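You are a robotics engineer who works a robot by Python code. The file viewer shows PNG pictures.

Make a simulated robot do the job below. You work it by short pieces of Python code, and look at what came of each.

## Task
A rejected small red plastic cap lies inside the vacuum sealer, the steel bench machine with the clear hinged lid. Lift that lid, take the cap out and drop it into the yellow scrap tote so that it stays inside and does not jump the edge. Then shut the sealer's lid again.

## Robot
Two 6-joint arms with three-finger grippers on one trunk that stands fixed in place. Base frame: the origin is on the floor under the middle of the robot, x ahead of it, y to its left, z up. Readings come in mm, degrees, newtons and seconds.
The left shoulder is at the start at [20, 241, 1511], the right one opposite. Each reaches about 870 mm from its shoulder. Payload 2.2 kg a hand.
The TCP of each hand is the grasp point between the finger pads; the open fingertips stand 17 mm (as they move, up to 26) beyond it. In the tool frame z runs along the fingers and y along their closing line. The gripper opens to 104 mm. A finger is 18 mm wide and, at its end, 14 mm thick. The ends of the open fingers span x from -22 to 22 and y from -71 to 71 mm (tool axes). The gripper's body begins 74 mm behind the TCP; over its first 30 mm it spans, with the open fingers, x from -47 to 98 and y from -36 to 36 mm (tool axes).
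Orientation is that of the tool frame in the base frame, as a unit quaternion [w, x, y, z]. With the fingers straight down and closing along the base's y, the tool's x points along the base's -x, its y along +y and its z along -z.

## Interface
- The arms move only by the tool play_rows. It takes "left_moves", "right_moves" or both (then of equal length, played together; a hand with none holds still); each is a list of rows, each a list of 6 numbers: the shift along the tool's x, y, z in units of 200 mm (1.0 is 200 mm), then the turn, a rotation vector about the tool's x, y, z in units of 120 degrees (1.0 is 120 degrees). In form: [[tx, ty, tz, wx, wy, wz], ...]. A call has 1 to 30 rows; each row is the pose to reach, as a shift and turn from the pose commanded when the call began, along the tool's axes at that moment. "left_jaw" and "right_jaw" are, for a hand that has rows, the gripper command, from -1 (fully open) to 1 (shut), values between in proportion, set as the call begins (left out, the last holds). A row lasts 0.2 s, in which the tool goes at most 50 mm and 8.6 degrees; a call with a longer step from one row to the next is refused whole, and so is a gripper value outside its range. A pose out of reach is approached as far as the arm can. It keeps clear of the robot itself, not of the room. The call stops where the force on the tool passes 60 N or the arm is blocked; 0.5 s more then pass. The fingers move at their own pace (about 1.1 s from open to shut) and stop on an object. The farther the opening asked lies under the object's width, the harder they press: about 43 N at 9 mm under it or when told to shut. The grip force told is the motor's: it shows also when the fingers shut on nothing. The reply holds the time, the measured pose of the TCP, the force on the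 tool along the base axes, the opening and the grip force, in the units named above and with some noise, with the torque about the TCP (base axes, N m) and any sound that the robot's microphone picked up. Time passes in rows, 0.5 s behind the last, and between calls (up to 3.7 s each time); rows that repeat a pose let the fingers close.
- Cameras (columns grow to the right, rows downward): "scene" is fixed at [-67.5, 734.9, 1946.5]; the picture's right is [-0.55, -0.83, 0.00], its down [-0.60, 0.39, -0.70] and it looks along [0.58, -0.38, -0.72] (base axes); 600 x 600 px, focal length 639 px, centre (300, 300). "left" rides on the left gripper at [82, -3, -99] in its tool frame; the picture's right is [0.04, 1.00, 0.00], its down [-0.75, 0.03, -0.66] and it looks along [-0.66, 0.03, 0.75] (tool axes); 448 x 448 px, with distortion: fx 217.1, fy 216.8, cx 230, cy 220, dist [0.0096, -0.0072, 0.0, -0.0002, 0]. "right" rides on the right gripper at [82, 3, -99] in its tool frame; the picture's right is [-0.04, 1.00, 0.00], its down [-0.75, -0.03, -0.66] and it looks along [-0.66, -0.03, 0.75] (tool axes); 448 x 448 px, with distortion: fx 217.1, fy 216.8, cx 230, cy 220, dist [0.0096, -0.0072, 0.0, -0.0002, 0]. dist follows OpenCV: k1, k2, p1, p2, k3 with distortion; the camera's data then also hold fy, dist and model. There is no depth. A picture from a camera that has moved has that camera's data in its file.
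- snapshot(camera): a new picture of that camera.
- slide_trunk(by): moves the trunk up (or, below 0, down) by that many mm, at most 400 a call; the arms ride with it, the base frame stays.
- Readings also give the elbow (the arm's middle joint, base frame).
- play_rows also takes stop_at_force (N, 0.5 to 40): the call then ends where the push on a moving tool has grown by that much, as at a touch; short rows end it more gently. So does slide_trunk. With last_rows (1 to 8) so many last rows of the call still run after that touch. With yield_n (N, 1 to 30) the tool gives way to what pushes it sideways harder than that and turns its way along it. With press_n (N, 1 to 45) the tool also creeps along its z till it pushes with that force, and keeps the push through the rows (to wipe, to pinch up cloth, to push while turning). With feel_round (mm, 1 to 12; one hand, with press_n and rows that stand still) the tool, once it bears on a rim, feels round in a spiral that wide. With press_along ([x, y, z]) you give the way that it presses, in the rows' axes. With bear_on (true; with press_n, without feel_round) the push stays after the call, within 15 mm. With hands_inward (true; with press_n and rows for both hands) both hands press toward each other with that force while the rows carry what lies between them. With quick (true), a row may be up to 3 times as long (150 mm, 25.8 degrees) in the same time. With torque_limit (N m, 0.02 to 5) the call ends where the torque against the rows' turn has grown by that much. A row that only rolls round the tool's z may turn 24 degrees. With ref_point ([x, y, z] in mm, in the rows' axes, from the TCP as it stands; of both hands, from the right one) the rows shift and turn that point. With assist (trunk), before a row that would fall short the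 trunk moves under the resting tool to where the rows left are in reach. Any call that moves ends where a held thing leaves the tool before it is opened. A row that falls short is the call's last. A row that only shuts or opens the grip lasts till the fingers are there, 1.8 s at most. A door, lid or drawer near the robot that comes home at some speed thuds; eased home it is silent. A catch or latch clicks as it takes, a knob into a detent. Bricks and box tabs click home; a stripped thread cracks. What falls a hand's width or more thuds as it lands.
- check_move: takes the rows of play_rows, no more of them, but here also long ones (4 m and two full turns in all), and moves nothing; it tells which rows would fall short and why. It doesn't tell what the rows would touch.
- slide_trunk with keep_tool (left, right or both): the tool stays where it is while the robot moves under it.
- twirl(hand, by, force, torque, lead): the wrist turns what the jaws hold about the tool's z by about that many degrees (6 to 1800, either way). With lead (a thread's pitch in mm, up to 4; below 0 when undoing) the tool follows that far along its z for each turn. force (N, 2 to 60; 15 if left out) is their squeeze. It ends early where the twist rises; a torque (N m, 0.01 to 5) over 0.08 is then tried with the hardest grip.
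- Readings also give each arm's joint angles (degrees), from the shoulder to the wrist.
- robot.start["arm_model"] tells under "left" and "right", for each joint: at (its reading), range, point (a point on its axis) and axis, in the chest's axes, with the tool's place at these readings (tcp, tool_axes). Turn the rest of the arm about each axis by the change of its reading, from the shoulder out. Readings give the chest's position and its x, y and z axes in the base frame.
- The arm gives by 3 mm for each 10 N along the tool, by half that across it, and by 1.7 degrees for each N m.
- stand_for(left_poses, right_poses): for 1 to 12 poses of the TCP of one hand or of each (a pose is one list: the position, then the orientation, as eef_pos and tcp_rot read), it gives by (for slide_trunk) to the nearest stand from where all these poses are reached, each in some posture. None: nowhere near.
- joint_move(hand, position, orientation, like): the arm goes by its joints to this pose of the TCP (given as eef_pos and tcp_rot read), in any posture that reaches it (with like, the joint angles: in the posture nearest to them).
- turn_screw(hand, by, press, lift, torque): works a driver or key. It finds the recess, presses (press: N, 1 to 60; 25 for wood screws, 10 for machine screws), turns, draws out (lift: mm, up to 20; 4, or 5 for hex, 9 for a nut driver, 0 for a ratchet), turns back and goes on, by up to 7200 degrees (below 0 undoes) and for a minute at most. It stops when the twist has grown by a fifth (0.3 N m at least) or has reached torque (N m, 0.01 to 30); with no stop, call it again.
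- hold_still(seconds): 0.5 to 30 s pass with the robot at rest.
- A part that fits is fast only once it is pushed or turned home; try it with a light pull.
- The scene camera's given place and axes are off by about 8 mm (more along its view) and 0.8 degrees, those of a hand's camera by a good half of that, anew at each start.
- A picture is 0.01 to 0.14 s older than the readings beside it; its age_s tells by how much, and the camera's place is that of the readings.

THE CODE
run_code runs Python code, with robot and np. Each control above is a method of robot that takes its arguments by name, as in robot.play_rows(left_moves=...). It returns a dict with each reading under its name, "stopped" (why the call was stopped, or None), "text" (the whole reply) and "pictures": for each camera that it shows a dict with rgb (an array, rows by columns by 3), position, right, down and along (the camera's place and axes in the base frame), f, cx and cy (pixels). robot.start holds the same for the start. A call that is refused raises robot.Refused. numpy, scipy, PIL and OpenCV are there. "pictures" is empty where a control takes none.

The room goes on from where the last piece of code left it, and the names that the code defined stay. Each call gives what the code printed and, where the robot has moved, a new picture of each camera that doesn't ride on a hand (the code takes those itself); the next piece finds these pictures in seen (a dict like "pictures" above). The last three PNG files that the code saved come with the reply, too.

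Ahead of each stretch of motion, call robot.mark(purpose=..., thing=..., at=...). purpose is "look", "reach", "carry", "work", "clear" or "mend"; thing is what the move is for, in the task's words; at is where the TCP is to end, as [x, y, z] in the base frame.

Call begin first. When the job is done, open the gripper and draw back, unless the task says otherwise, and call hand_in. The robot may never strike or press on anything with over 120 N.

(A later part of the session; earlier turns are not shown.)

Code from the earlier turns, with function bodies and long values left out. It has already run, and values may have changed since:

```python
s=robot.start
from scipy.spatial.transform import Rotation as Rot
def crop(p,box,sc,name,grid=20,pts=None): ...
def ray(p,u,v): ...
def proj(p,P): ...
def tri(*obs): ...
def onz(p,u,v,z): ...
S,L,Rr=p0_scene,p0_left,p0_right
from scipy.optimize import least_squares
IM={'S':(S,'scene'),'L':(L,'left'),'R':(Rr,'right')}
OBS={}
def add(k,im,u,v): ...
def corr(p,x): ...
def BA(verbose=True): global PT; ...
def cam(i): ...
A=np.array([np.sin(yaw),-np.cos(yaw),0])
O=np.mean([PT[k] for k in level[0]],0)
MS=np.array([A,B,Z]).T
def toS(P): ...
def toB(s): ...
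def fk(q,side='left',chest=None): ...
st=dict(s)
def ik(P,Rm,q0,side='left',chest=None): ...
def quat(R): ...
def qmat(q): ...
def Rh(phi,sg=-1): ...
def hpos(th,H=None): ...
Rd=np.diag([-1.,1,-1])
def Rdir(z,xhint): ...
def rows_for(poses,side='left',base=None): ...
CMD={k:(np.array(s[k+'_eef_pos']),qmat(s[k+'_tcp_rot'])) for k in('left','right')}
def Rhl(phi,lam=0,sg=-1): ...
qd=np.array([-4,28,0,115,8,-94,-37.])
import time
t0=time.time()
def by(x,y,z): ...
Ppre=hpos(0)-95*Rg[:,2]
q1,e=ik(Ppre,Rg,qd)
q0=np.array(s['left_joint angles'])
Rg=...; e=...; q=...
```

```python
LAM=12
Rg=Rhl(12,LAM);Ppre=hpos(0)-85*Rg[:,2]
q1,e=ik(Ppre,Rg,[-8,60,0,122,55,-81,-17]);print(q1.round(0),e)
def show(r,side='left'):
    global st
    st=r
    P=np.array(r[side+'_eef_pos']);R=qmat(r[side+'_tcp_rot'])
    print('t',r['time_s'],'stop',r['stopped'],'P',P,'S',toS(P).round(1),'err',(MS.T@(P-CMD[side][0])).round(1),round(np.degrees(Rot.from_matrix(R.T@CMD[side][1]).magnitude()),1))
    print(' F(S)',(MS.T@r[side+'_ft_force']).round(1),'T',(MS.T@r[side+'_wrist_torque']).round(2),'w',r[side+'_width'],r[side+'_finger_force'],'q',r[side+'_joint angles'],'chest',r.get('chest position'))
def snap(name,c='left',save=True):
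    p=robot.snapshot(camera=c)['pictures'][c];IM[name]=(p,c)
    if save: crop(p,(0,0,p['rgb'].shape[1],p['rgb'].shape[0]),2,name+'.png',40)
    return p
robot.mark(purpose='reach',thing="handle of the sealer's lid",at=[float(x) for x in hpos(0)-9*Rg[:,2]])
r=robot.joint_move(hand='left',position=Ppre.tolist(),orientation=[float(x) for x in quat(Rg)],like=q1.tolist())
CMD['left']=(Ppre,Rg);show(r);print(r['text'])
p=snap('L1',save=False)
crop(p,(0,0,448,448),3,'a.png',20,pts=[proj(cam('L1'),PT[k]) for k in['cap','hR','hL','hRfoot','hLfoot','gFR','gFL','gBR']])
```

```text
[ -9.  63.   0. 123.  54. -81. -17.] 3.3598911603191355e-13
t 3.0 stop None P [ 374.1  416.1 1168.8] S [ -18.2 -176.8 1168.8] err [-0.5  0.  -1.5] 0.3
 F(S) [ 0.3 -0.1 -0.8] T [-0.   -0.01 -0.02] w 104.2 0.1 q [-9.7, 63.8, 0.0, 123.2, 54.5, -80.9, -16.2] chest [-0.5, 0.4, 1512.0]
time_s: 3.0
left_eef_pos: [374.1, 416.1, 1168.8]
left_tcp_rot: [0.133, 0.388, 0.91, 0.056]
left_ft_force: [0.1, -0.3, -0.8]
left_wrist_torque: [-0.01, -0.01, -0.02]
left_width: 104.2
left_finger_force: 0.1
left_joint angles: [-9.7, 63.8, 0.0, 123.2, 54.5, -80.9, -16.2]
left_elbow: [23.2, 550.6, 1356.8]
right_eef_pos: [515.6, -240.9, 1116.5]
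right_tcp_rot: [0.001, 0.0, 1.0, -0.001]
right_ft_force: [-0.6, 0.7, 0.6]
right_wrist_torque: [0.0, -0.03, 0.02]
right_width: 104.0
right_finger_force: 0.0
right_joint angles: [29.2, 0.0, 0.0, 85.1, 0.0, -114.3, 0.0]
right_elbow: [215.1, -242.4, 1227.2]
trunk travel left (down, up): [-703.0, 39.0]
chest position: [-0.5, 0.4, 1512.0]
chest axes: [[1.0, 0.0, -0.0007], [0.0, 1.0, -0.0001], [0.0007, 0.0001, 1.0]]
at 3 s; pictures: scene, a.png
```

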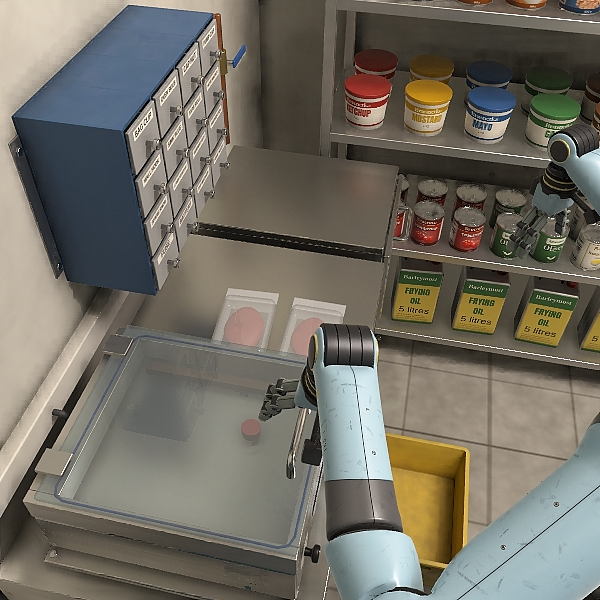

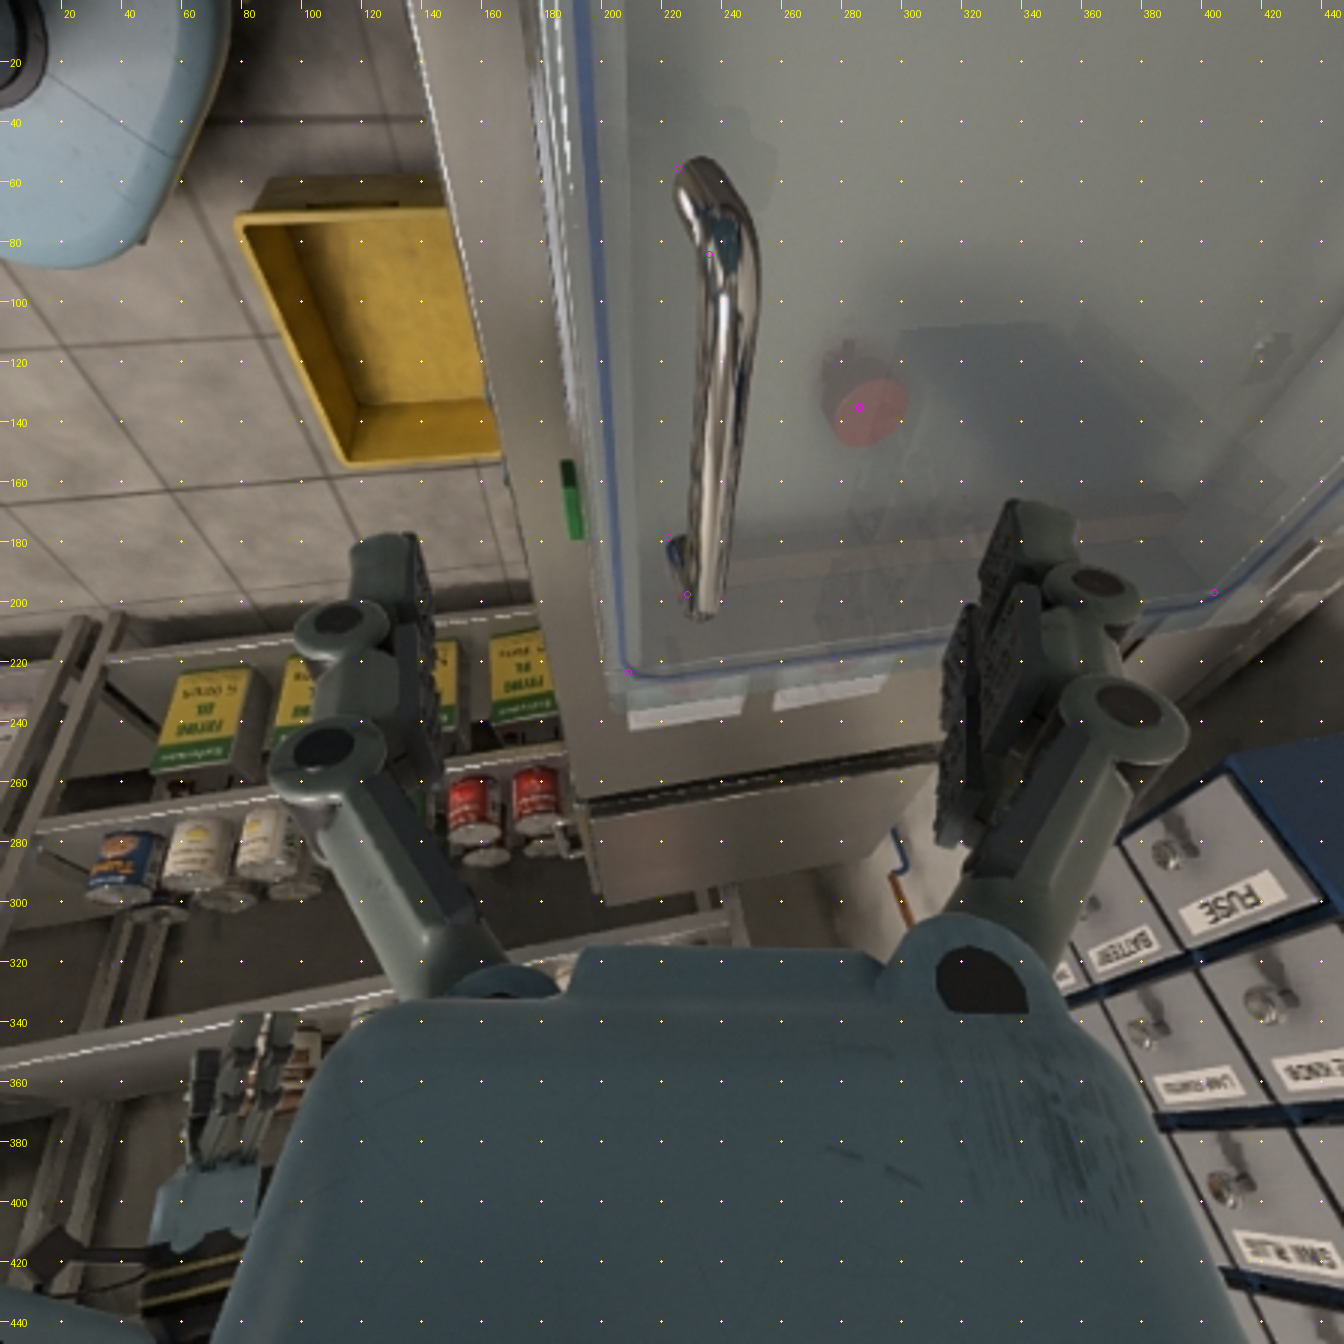

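```python
for k,v in {'cap':(289.7,137),'gFR':(209.3,223),'gBR':(405.5,198.5),'t3':(79.5,72.8),'t2':(114.5,153.5),'cabBF':(409,253),'kn0':(388.5,284),'kn1':(421.5,334.5),'green':(190.5,169)}.items(): add(k,'L1',*v)
print({k:proj(cam('L1'),PT[k]).round(1) for k in PT if k[0]=='f'})
add('fE','L1',57,163.3);add('fG','L1',23,115.3);add('fH','L1',129.5,39);add('fD','L1',160,156.5)
BA(False)
for k in ['cap','gFR','gFL','gBR','gBL','hR','hL','hingeR_fr','hingeL_fl','t1','t2','t3','t4','cabBF','fE','fG','fH','fD','kn1']: print(k,toS(PT[k]).round(1),{i:round(float(np.linalg.norm(proj(cam(i),PT[k])-uv)),1) for i,uv in OBS[k].items()})
def barpts(b,z,a0=-60,a1=60,zf=1058): return [toB([a,b,z]) for a in np.linspace(a0+15,a1-15,5)]+[toB([a0,b,zf]),toB([a1,b,zf])]
bp=barpts(-157,1090)
crop(IM['L1'][0],(190,40,320,230),6,'a.png',10,pts=[proj(cam('L1'),P) for P in bp])
crop(S,(270,385,330,490),10,'b.png',10,pts=[proj(cam('S'),P) for P in bp])
crop(L,(195,95,255,160),14,'c.png',10,pts=[proj(cam('L'),P) for P in bp])
```

```text
{'fA': array([166.8, 188.2]), 'fB': array([125.1, 192.6]), 'fC': array([ 80.3, 197.2]), 'fD': array([158.4, 155.4]), 'fE': array([108.7, 159.3]), 'fF': array([ 55.5, 163.6]), 'fG': array([ 85.5, 111.6]), 'fH': array([127.5,  40.5])}
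scene [ 2.09 -1.31 16.35  0.51  0.39 -0.6 ]
left [-0.63  1.55  1.49 -0.32  0.06 -0.13]
right [-0.11  0.15  0.42 -0.02 -0.05  0.34]
rms 8.809531622465153
cap [  39.3  -68.4 1017.2] {'S': 0.6, 'L': 0.9, 'L1': 0.4}
gFR [ 162.8 -178.3 1046. ] {'S': 1.2, 'L': 0.3, 'L1': 0.7}
gFL [-159.6 -177.9 1046.1] {'S': 0.2, 'L': 0.3}
gBR [ 164.9  179.8 1046.3] {'S': 0.4, 'L': 0.7, 'L1': 0.8}
gBL [-158.3  179.2 1046.1] {'S': 0.2, 'L': 0.4}
hR [  60.2 -158.3 1089.6] {'S': 0.2, 'L': 0.3}
hL [ -52.  -157.1 1089.6] {'S': 0.3, 'L': 0.6}
hingeR_fr [ 144.2  178.2 1064.6] {'S': 0.1, 'L': 0.2}
hingeL_fl [-134.1  179.  1064.7] {'S': 0.0, 'L': 0.1}
t1 [ 629.9 -296.4  177.3] {'S': 1.0, 'L': 1.5, 'R': 0.2}
t2 [ 628.1 -579.2  177.5] {'S': 0.8, 'L': 0.4, 'R': 1.0, 'L1': 0.8}
t3 [ 248.9 -577.2  177.3] {'S': 0.7, 'L': 0.6, 'L1': 1.2}
t4 [ 249.3 -296.3  177.5] {'S': 0.6, 'L': 0.4, 'R': 0.9}
cabBF [ 194.4  140.7 1137.1] {'S': 0.7, 'L': 0.1, 'L1': 0.5}
fE [ 7.845e+02 -6.882e+02  1.000e-01] {'S': 0.2, 'L': 0.3, 'R': 0.1, 'L1': 52.4}
fG [ 484.1 -686.4    0. ] {'S': 0.5, 'L': 0.0, 'R': 0.2, 'L1': 63.2}
fH [ 190.7 -383.8    0. ] {'S': 0.9, 'L': 0.5, 'L1': 1.4}
fD [ 787.2 -384.5   -0. ] {'S': 0.3, 'L': 0.4, 'R': 0.2, 'L1': 1.5}
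kn1 [ 249.3  119.4 1249.2] {'S': 0.6, 'L': 0.1, 'L1': 0.5}
at 3 s; pictures: a.png, b.png, c.png
```

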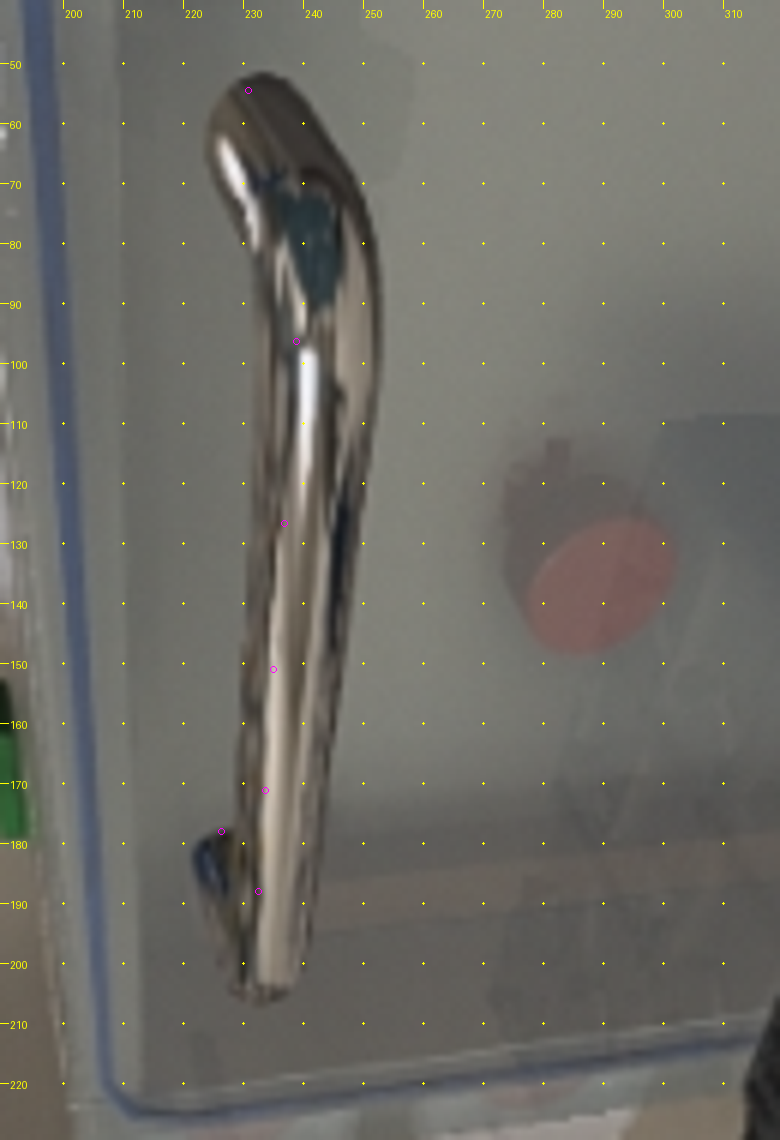

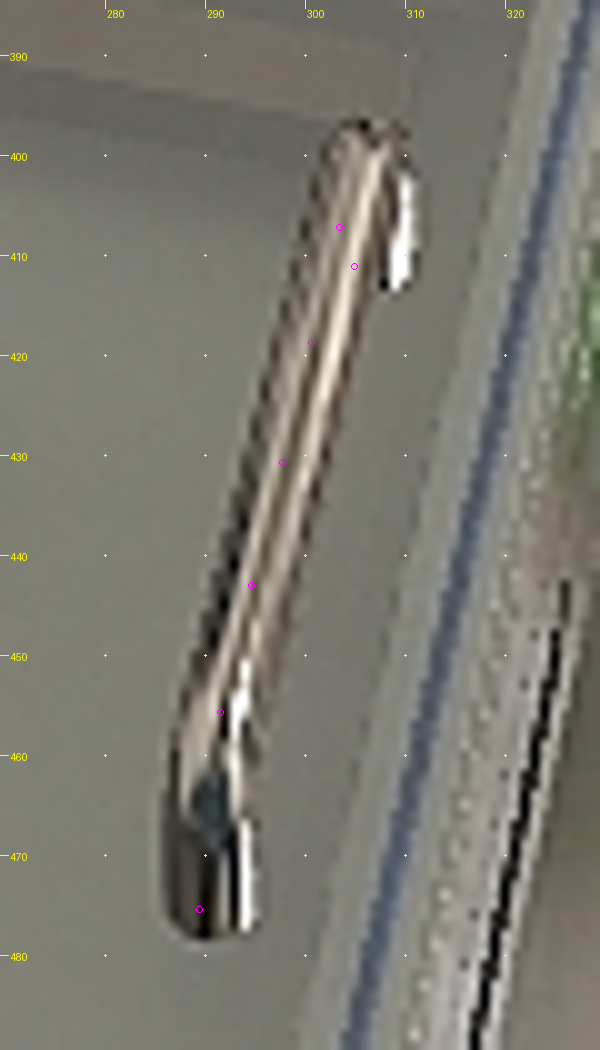

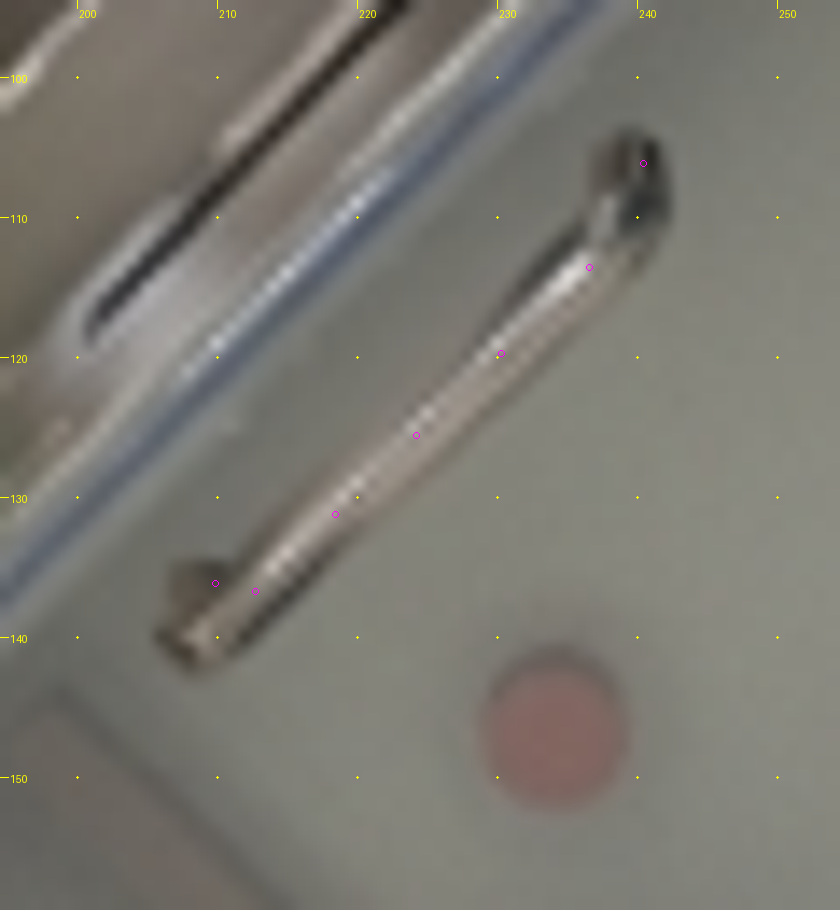

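```python
del OBS['fE']['L1'],OBS['fG']['L1'];add('fF','L1',57,163.3)
BA(False)
for k in ['cap','gFR','gFL','gBR','gBL','hingeR_fr','hingeL_fl']: print(k,toS(PT[k]).round(1),{i:round(float(np.linalg.norm(proj(cam(i),PT[k])-uv)),1) for i,uv in OBS[k].items()})
def linedist(i,u,v,b,z):
    o,d=ray(cam(i),u,v);n=np.cross(d,A);n/=np.linalg.norm(n);return (toB([0,b,z])-o)@n
ob=[('L1',241.6,110,.5),('L1',238,150,.5),('L1',235.6,180,.5),('S',300.7,420,1),('S',295.7,440,1),('L',225.8,125,1.5),('L',219,131,1.5)]
o=least_squares(lambda x:[linedist(i,u,v,*x)/w for i,u,v,w in ob],[-157,1090]);print(o.x,o.fun.round(2),np.sqrt(np.diag(np.linalg.inv(o.jac.T@o.jac))))
print('dia',linedist('L1',229.8,150,*o.x)-linedist('L1',246.3,150,*o.x),linedist('S',296,420,*o.x)-linedist('S',305.4,420,*o.x))
print('feet',toS(tri((cam('L1'),233,61),(cam('S'),290.3,474.5),(cam('L'),239.5,106))[0]),toS(tri((cam('L1'),227.5,182),(cam('S'),306.5,410),(cam('L'),209.3,137))[0]))
print('far end',toS(tri((cam('L1'),233,206),(cam('S'),306,396.5))[0]))
for b,z in [o.x]:
    bp=[toB([a,b,zz]) for a,zz in[(-58,1058),(-58,1070),(-58,z-10),(-55,z-3),(-48,z),(0,z),(52,z),(59,z-3),(62,z-10),(62,1070),(62,1058)]]
crop(IM['L1'][0],(190,40,320,230),6,'a.png',10,pts=[proj(cam('L1'),P) for P in bp])
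crop(S,(270,385,330,490),10,'b.png',10,pts=[proj(cam('S'),P) for P in bp])
```

```text
scene [ 2.99 -0.27 14.83  0.62  0.26 -0.57]
left [ 0.32  1.01  0.3  -0.52  0.09 -0.15]
right [ 0.21  0.74  0.57 -0.24  0.02  0.36]
rms 0.5486806858814534
cap [  40.5  -66.1 1015.8] {'S': 0.4, 'L': 0.7, 'L1': 0.3}
gFR [ 163.1 -176.8 1046.7] {'S': 1.3, 'L': 0.3, 'L1': 1.1}
gFL [-159.7 -176.5 1046.8] {'S': 0.2, 'L': 0.4}
gBR [ 165.7  182.5 1047. ] {'S': 0.4, 'L': 0.6, 'L1': 0.7}
gBL [-158.5  181.2 1046.9] {'S': 0.2, 'L': 0.4}
hingeR_fr [ 144.4  180.5 1066. ] {'S': 0.1, 'L': 0.2}
hingeL_fl [-134.5  180.7 1066. ] {'S': 0.0, 'L': 0.1}
[-157.92803255 1106.65092799] [ 0.18 -0.19 -0.03 -0.07  0.04  0.44 -0.27] [1.32529485 5.15083063]
dia -12.800820552226861 14.074608462967582
feet [ -58.1180583  -156.26967957 1059.8       ] [  61.17079741 -156.40716732 1063.4       ]
far end [  57.13869052 -157.31937018 1104.2       ]
at 3 s; pictures: a.png, b.png
```

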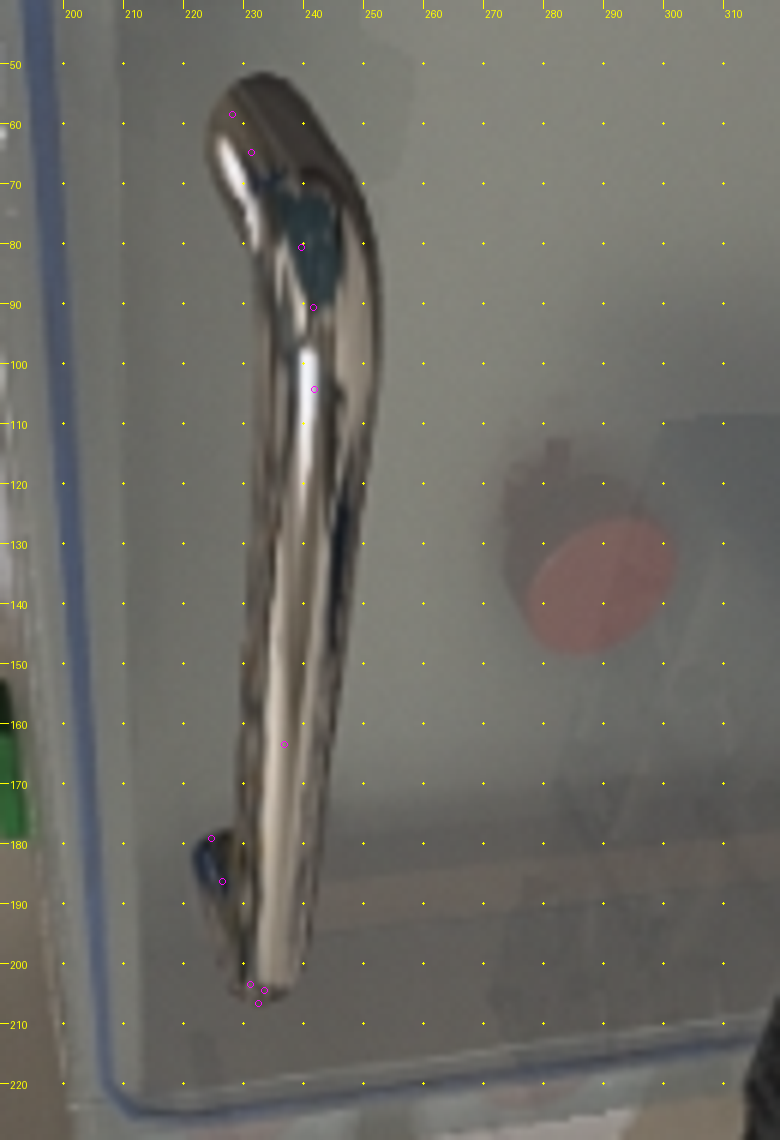

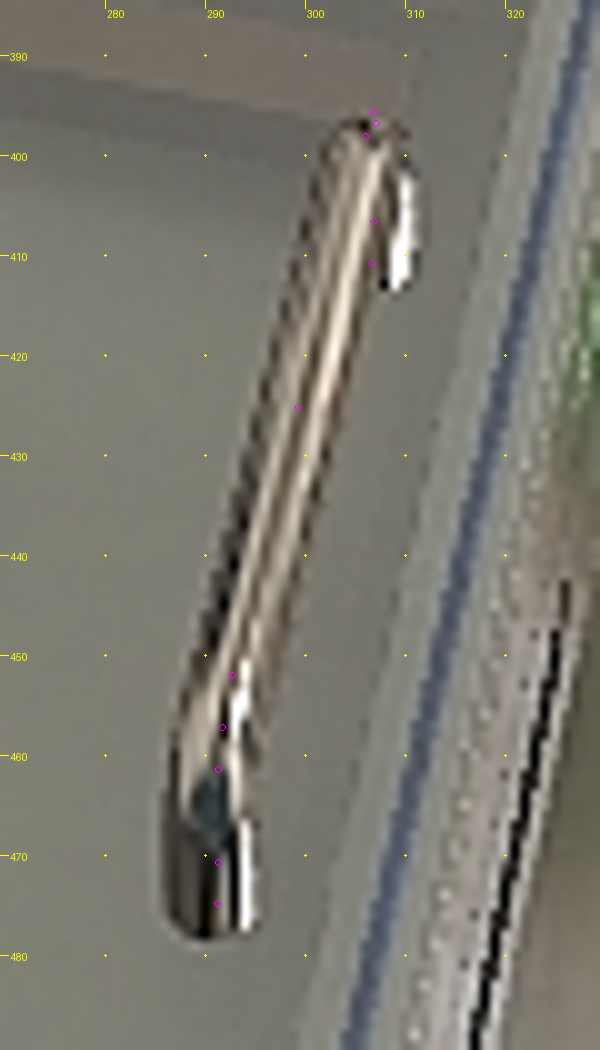

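```python
H0=np.array([2,-156.5,1100.]);HG=np.array([2,212,1054.])
def jaw(w): return float(np.clip(1-2*w/104,-1,1))
def play(poses,j=None,side='left',**kw):
    a={side+'_moves':[[float(x) for x in r_] for r_ in rows_for(poses,side)]}
    if j is not None: a[side+'_jaw']=j
    r=robot.play_rows(**a,**kw)
    if r['stopped']: CMD[side]=(np.array(r[side+'_eef_pos']),qmat(r[side+'_tcp_rot']));print(r['text'])
    else: CMD[side]=(np.array(poses[-1][0]),poses[-1][1])
    show(r,side)
    ex=[l for l in r['text'].split('\n') if not l.startswith(('left_','right_','time_s','chest','trunk'))]
    if ex: print(ex)
    return r
def line(P1,R1,n,base=None,ease=True):
    P0,R0=base if base is not None else CMD['left'];rv=Rot.from_matrix(R1@R0.T).as_rotvec();out=[]
    for t in np.arange(1,n+1)/n:
        if ease: t=t*t*(3-2*t)
        out.append((P0+t*(np.array(P1)-P0),Rot.from_rotvec(t*rv).as_matrix()@R0))
    return out
BK=3
Pg=hpos(0)-BK*Rg[:,2]
robot.mark(purpose='reach',thing="handle of the sealer's lid",at=Pg.round(1).tolist())
r=play(line(Pg,Rg,5),jaw(42))
p=snap('L2',save=False)
bp=[toB([a,-156.5,zz]) for a,zz in[(-58,1061),(-45,1100),(-20,1100),(2,1100),(25,1100),(52,1100),(62,1061)]]
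crop(p,(0,0,448,448),3,'a.png',20,pts=[proj(cam('L2'),P) for P in bp+[PT['cap']]])
```

```text
t 4.5 stop None P [ 401.7  416.2 1102.3] S [   1.3 -157.2 1102.3] err [-0.1 -0.1 -0.6] 0.2
 F(S) [-0.3 -0.4  0.1] T [0. 0. 0.] w 42.4 0.0 q [-4.5, 44.3, 0.0, 112.3, 41.0, -85.2, -30.8] chest [-0.6, 0.4, 1512.0]
["left joints allow a turn about the tool's z of: [140.0, -200.0]"]
at 4 s; pictures: scene, a.png
```

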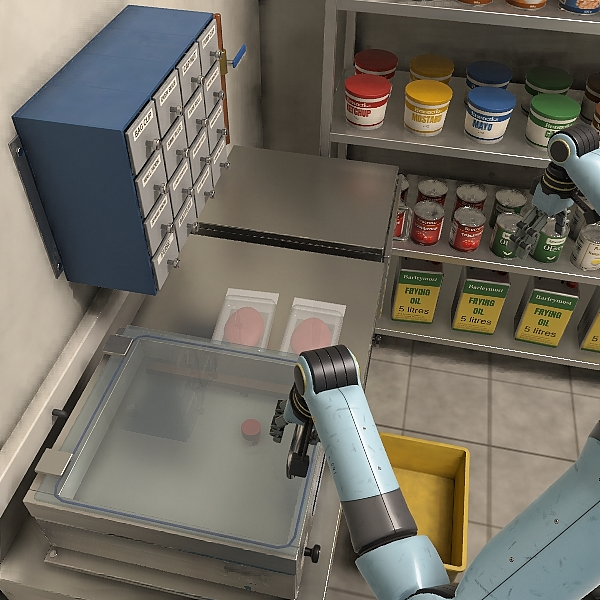

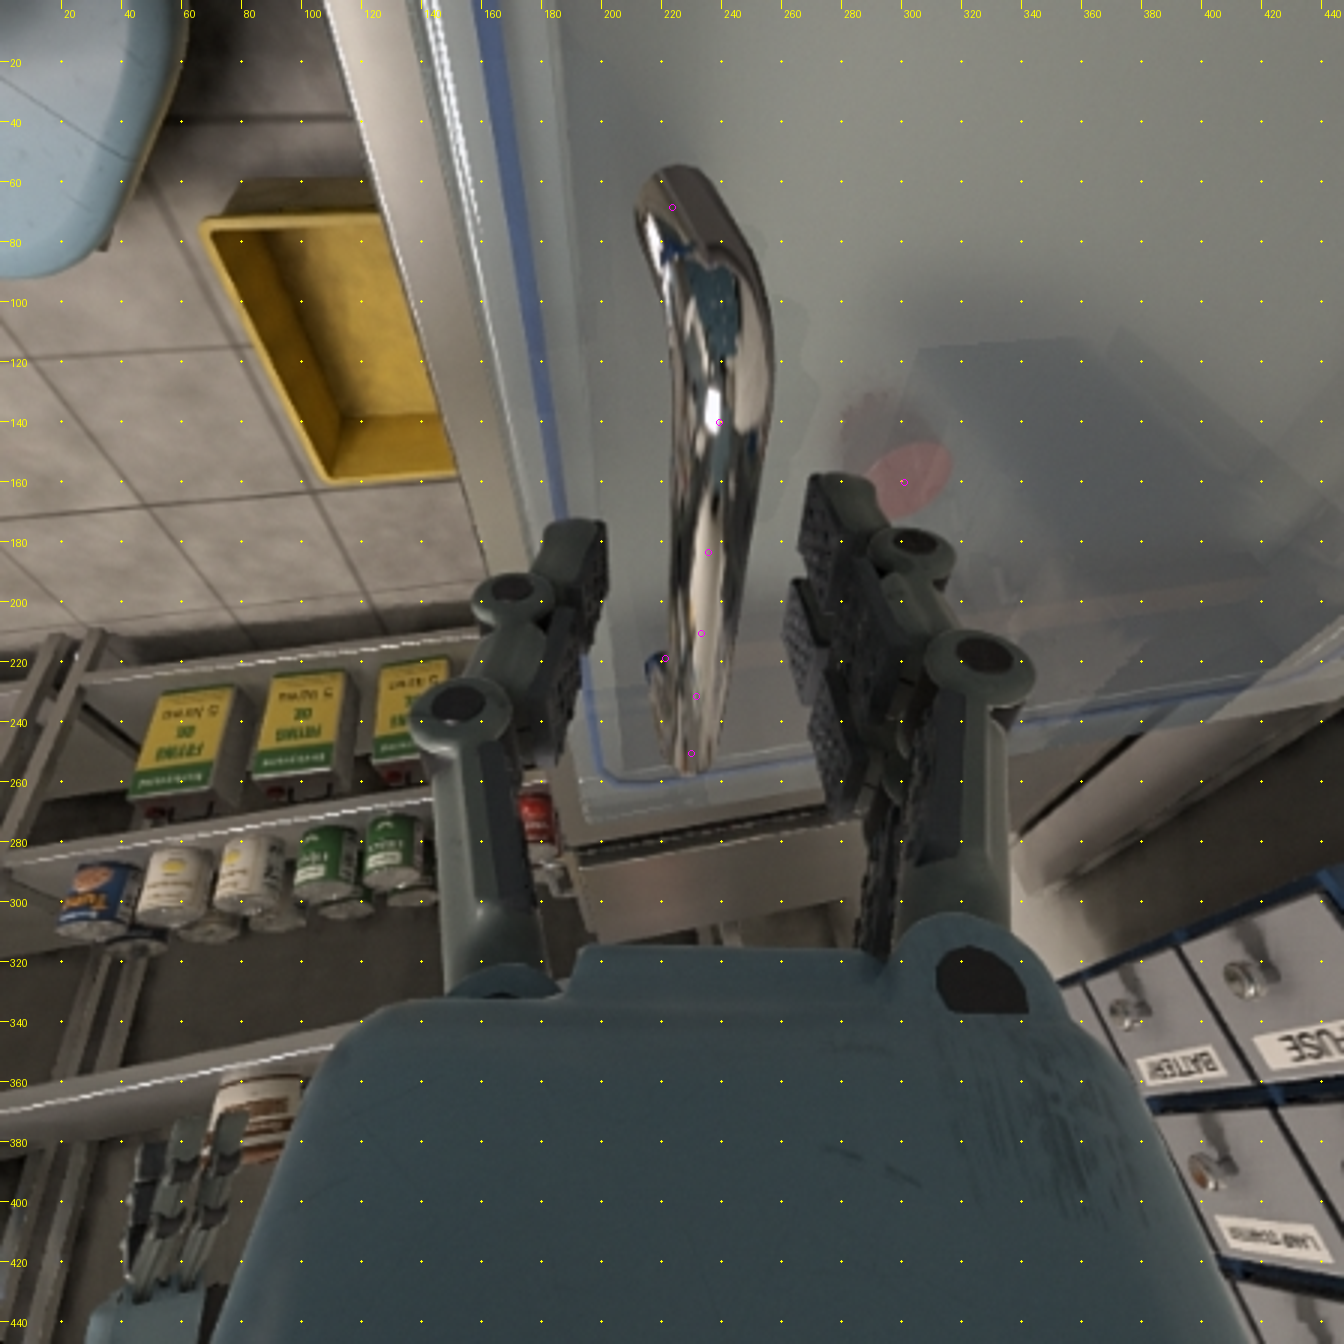

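```python
def arc(th):
    R=Rhl(np.interp(th,[0,25,48,58,70],[12,12,20,20,12]),LAM)
    return (hpos(th)-BK*R[:,2],R)
def arcrows(t0,t1,n):
    t=np.arange(1,n+1)/n;t=.5*t+.5*t*t*(3-2*t)
    return [arc(t0+(t1-t0)*x) for x in t]
def ft(r,th):
    F=MS.T@r['left_ft_force'];rad=toS(hpos(th))-HG;rad[0]=0;rad/=np.linalg.norm(rad);tan=np.array([0,rad[2],-rad[1]])
    print(' radial %.1f tangential(open+) %.1f'%(F@rad,F@tan))
print(robot.check_move(left_moves=rows_for(arcrows(0,66,22)))['text'])
robot.mark(purpose='work',thing="lift the sealer's lid",at=arc(62)[0].round(1).tolist())
r=play([CMD['left']],1.0);ft(r,0)
if 8<r['left_width']<18:
    r=play(arcrows(0,25,12));ft(r,25)
p=snap('L3',save=False);crop(p,(0,0,448,448),2,'a.png',20)
p=snap('S3','scene',save=False);crop(p,(0,200,400,600),3,'b.png',20)
```

```text
every row is in reach
t 5.9 stop None P [ 402.6  417.1 1099.6] S [   1.3 -155.9 1099.6] err [-0.1  1.2 -3.3] 0.9
 F(S) [ 2.1  2.3 -0.1] T [ 0.05 -0.09  0.45] w 8.2 38.3 q [-4.5, 44.1, 0.0, 112.2, 40.5, -85.0, -30.0] chest [1.7, 1.0, 1510.1]
["left joints allow a turn about the tool's z of: [140.0, -200.0]"]
 radial -2.3 tangential(open+) 0.2
t 8.7 stop None P [ 441.5  455.9 1254.5] S [   1.4 -101.  1254.5] err [0.1 2.1 0.2] 0.8
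 F(S) [ 2.3  3.4 -5.9] T [ 0.03 -0.    0.45] w 3.8 39.3 q [13.8, 57.3, 0.0, 111.8, 58.3, -98.9, -26.9] chest [2.1, 1.5, 1510.0]
["left joints allow a turn about the tool's z of: [140.0, -200.0]"]
 radial -6.0 tangential(open+) -3.2
at 9 s; pictures: scene, a.png, b.png
```

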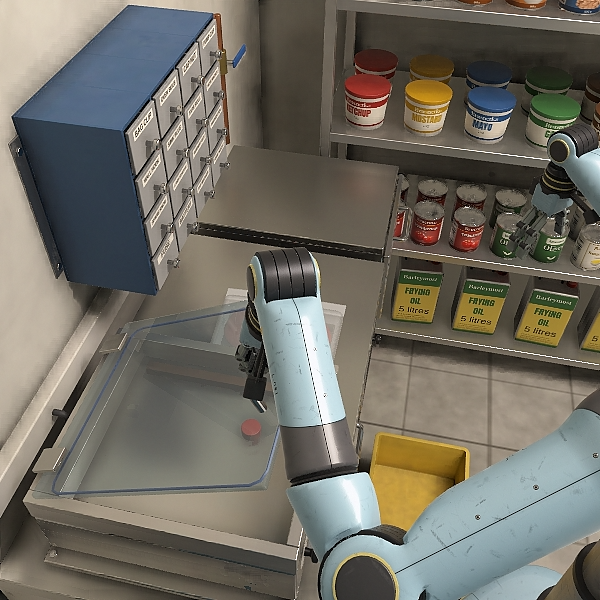

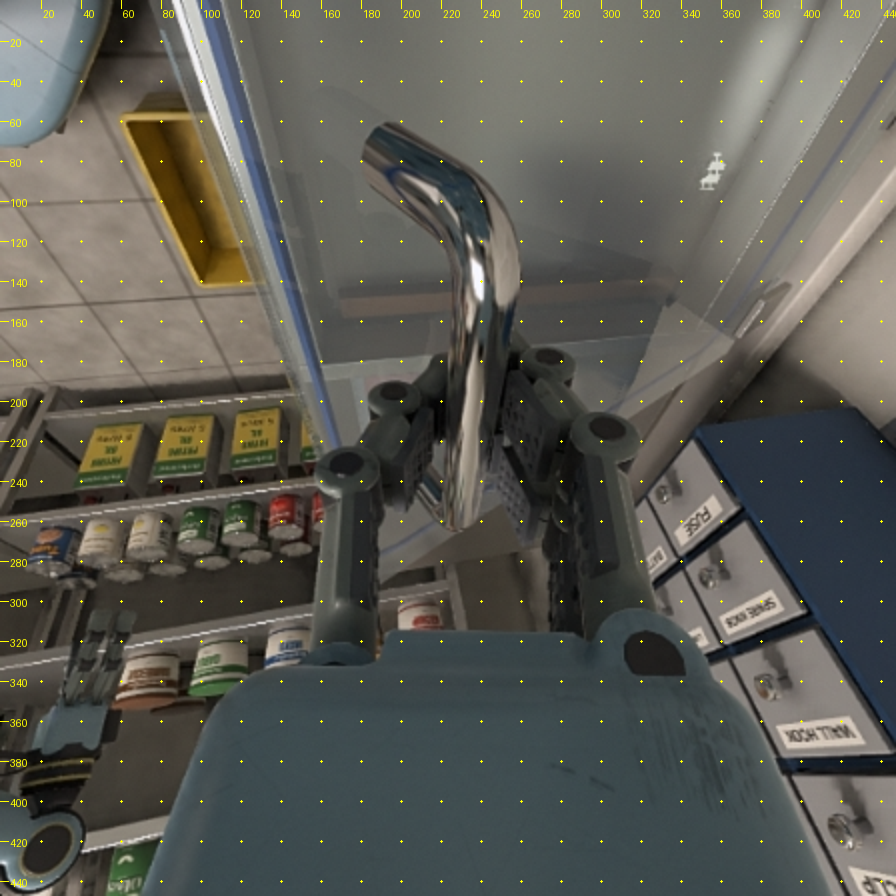

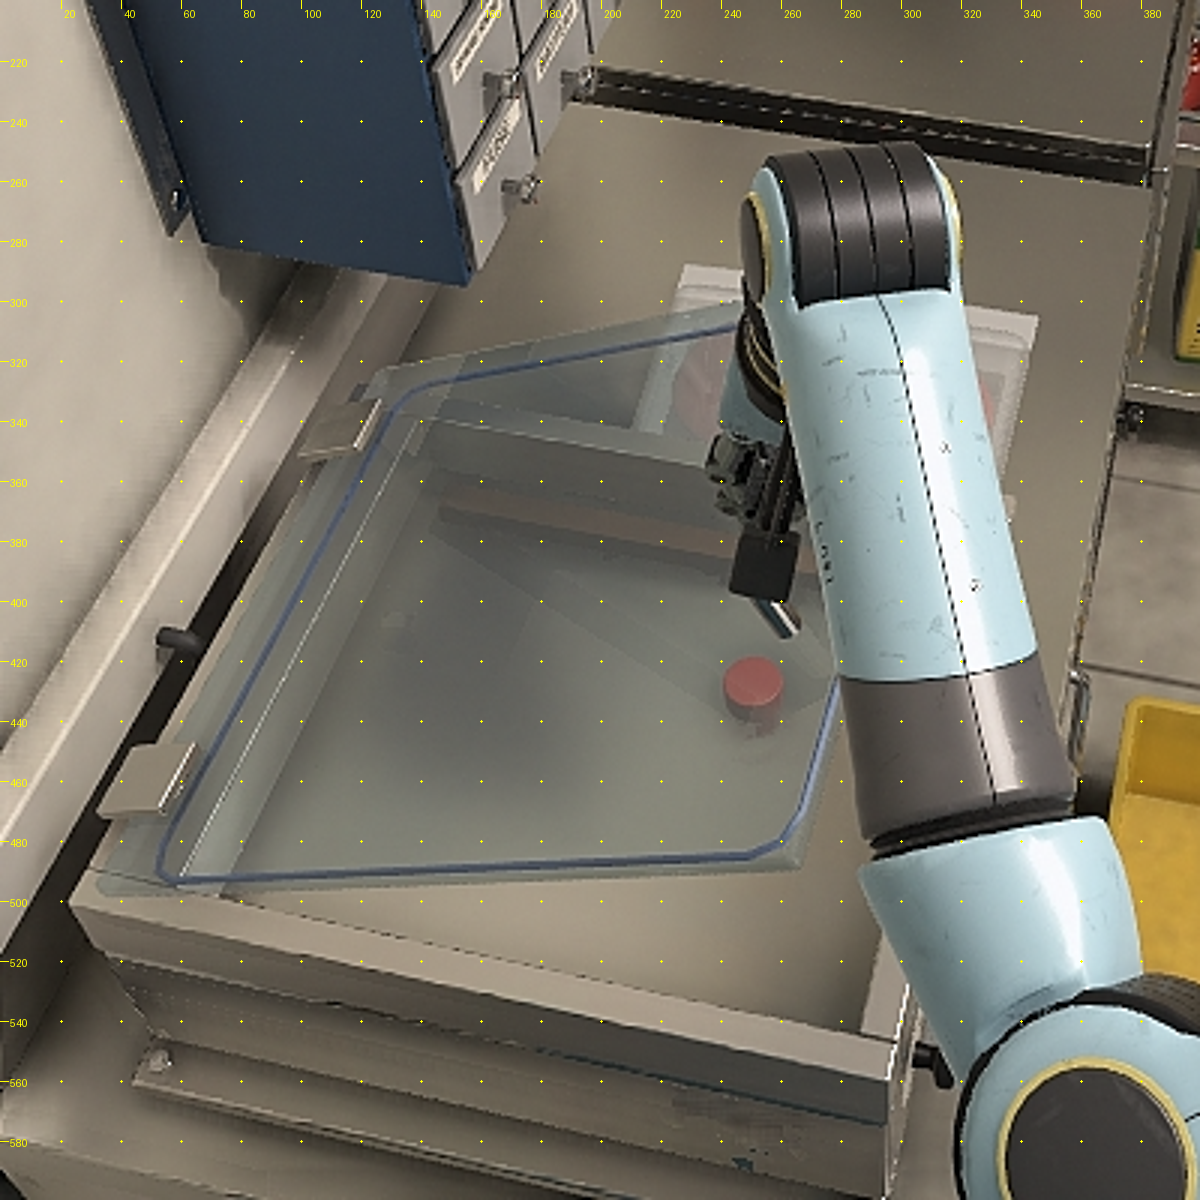

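```python
def ona(i,u,v,a):
    o,d=ray(cam(i),u,v);t=(a-(o-O)@A)/(d@A);return toS(o+t*d)
m={'gFL':(260,480.5),'gBL':(54,491),'hingeL_fr':(65,447),'hingeL_fl':(53,468.5),'hingeR_fr':(126,332.5),'hingeR_fl':(117.5,348),'gBR':(135.5,330.5)}
def lidpt(P,th,hg=None):
    hg=HG if hg is None else hg
    return toB(hg+Rot.from_rotvec([-np.radians(th),0,0]).apply(toS(P)-hg))
def f(x):
    return np.concatenate([proj(cam('S3'),lidpt(toB(ona('S',*OBS[k]['S'],toS(PT[k])[0])),x[2],np.array([0,x[0],x[1]])))-uv for k,uv in m.items()])
o=least_squares(f,[212,1054,25]);print(o.x,o.fun.round(1),.5*np.sqrt(np.diag(np.linalg.inv(o.jac.T@o.jac))))
crop(IM['S3'][0],(10,430,100,530),10,'a.png',10,pts=list(m.values()))
crop(IM['S3'][0],(85,310,165,380),12,'b.png',10,pts=list(m.values()))
```

```text
[ 214.78491981 1053.39465954   25.4762433 ] [ 1.1 -0.9 -1.1 -1.  -0.5  0.7 -0.3  0.3  0.1  0.2  0.2  0.1  0.2  1.3] [1.24548233 0.95675278 0.15944743]
at 9 s; pictures: a.png, b.png
```

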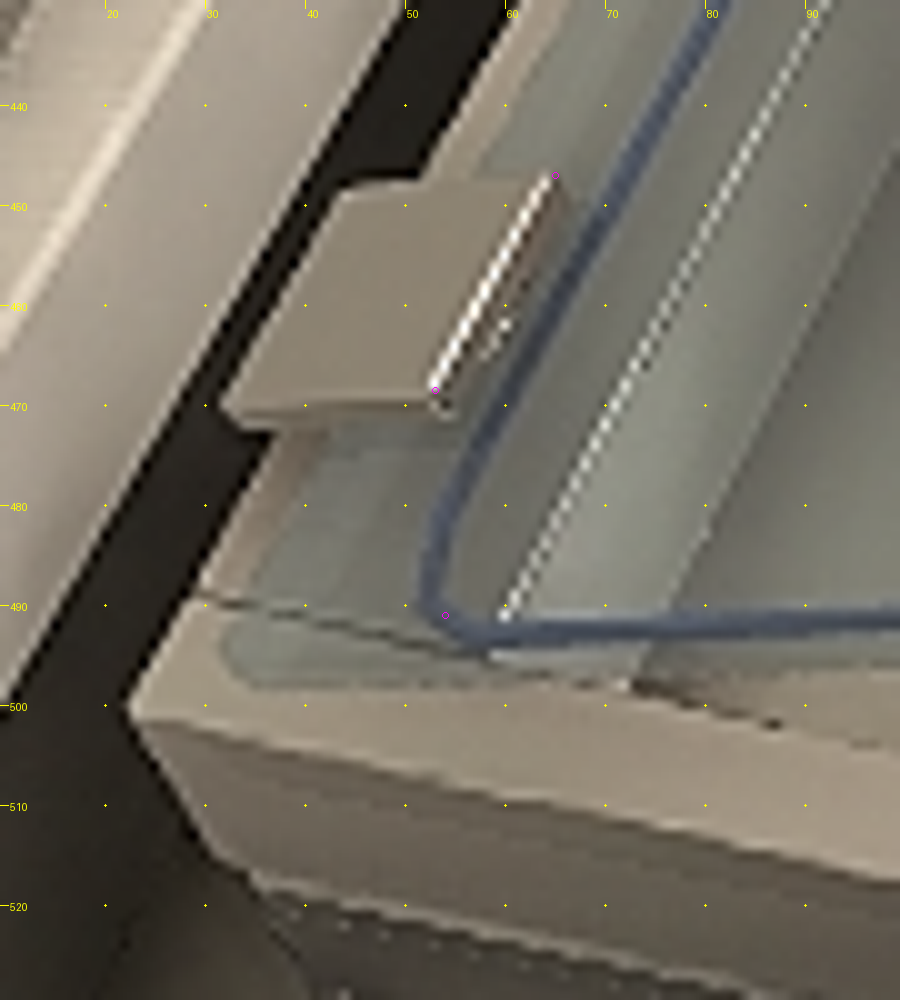

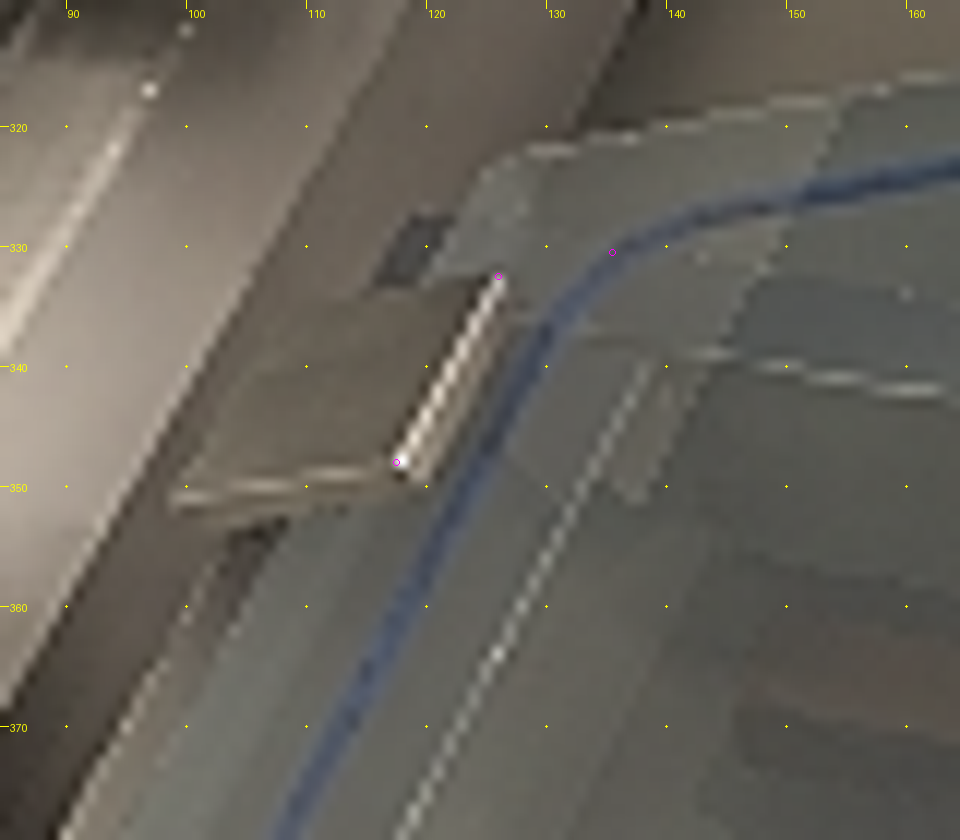

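```python
HG=np.array([2,214.5,1053.]);H0=np.array([2,-155.5,1100.])
robot.mark(purpose='work',thing="lift the sealer's lid",at=arc(60)[0].round(1).tolist())
r=play(arcrows(25,60,16));ft(r,60)
p=snap('L4',save=False);crop(p,(0,0,448,448),2,'a.png',20)
p=snap('S4','scene',save=False);crop(p,(0,100,400,600),2,'b.png',20,pts=[proj(cam('S4'),lidpt(PT[k],60)) for k in m])
```

```text
t 12.3 stop None P [ 562.8  576.2 1398.1] S [   2.5   69.8 1398.1] err [ 1.1  0.6 -1.6] 0.1
 F(S) [ 1.1 -0.1 -3.8] T [0.02 0.05 0.07] w 2.8 38.1 q [57.0, 42.9, 0.0, 72.5, 32.0, -110.7, -62.2] chest [1.2, 1.2, 1510.1]
["left joints allow a turn about the tool's z of: [110.0, -230.0]"]
 radial -3.5 tangential(open+) -1.5
at 12 s; pictures: scene, a.png, b.png
```

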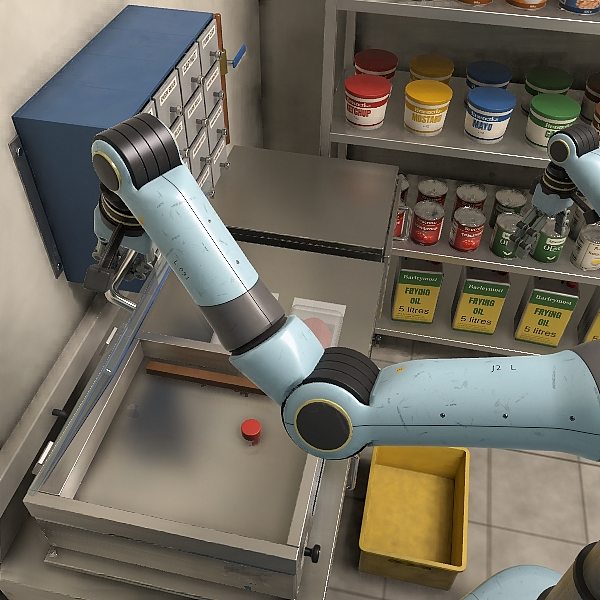

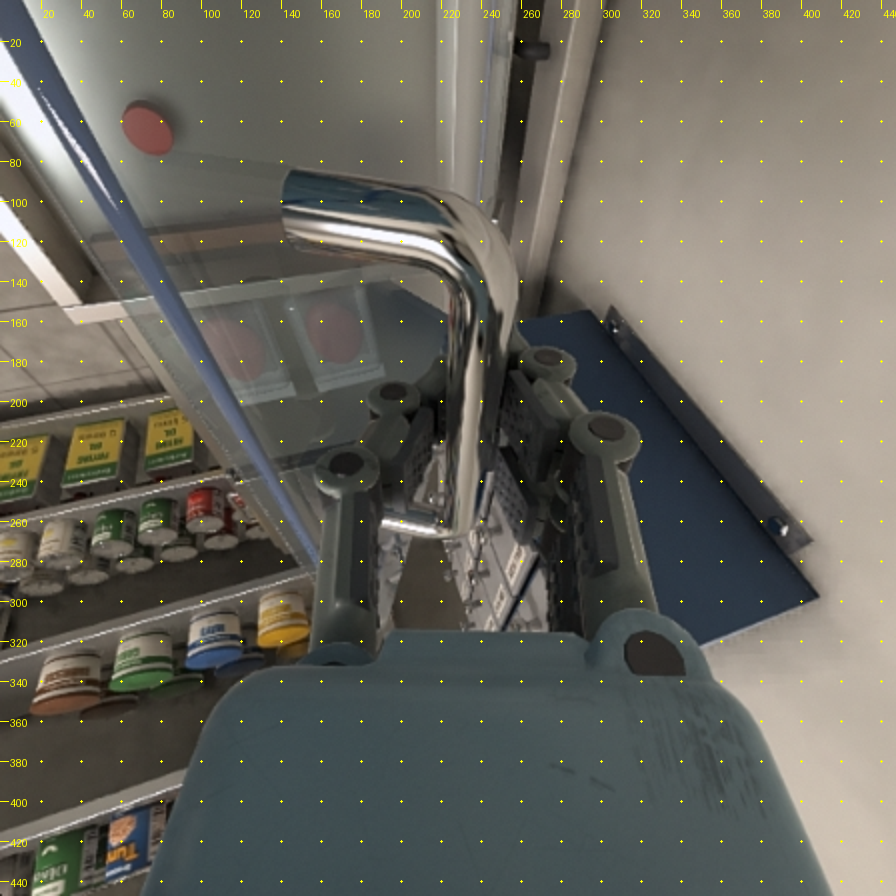

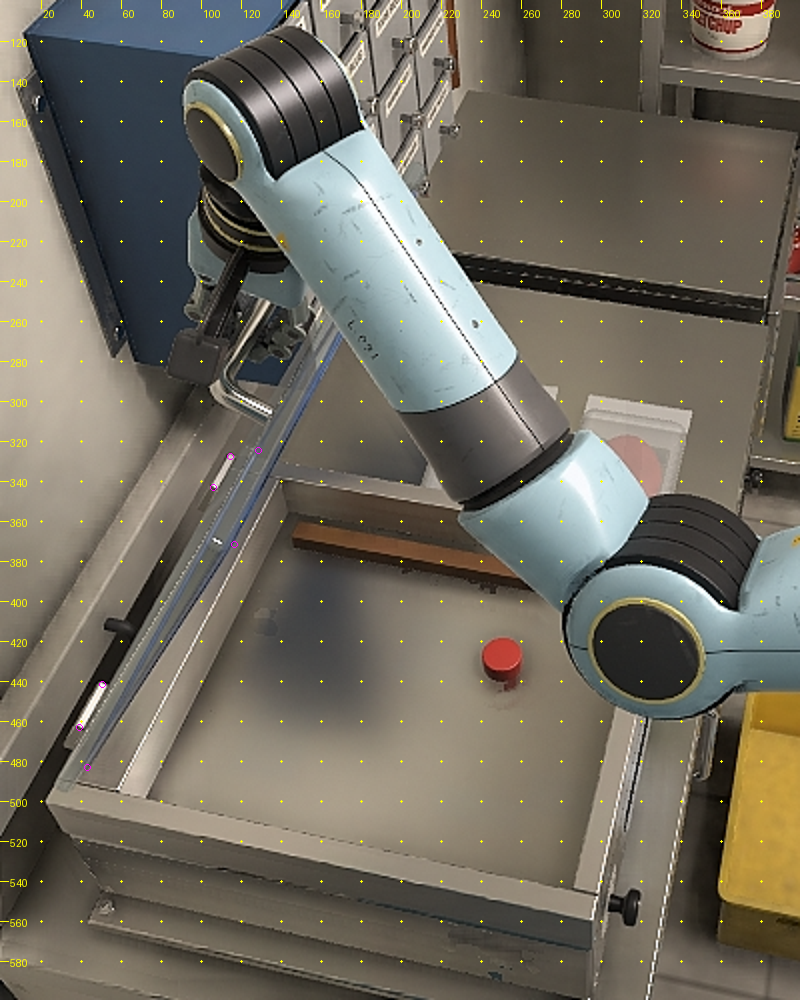

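```python
robot.mark(purpose='clear',thing="handle of the sealer's lid",at=CMD['left'][0].round(1).tolist())
r=play([CMD['left']],jaw(28));ft(r,60)
p=snap('L5',save=False);crop(p,(0,0,448,448),2,'a.png',20)
p=snap('S5','scene',save=False);crop(p,(0,200,250,520),3,'b.png',20,pts=[proj(cam('S4'),lidpt(PT[k],60)) for k in m])
```

```text
t 14.0 stop None P [ 563.2  576.1 1397.1] S [   2.8   70.  1397.1] err [ 1.4  0.8 -2.6] 0.4
 F(S) [0.1 0.6 0.5] T [0.01 0.01 0.02] w 28.2 0.1 q [57.3, 42.8, 0.0, 71.9, 32.1, -110.7, -62.3] chest [0.5, 1.3, 1509.6]
["left joints allow a turn about the tool's z of: [110.0, -230.0]"]
 radial 0.2 tangential(open+) 0.7
at 14 s; pictures: scene, a.png, b.png
```

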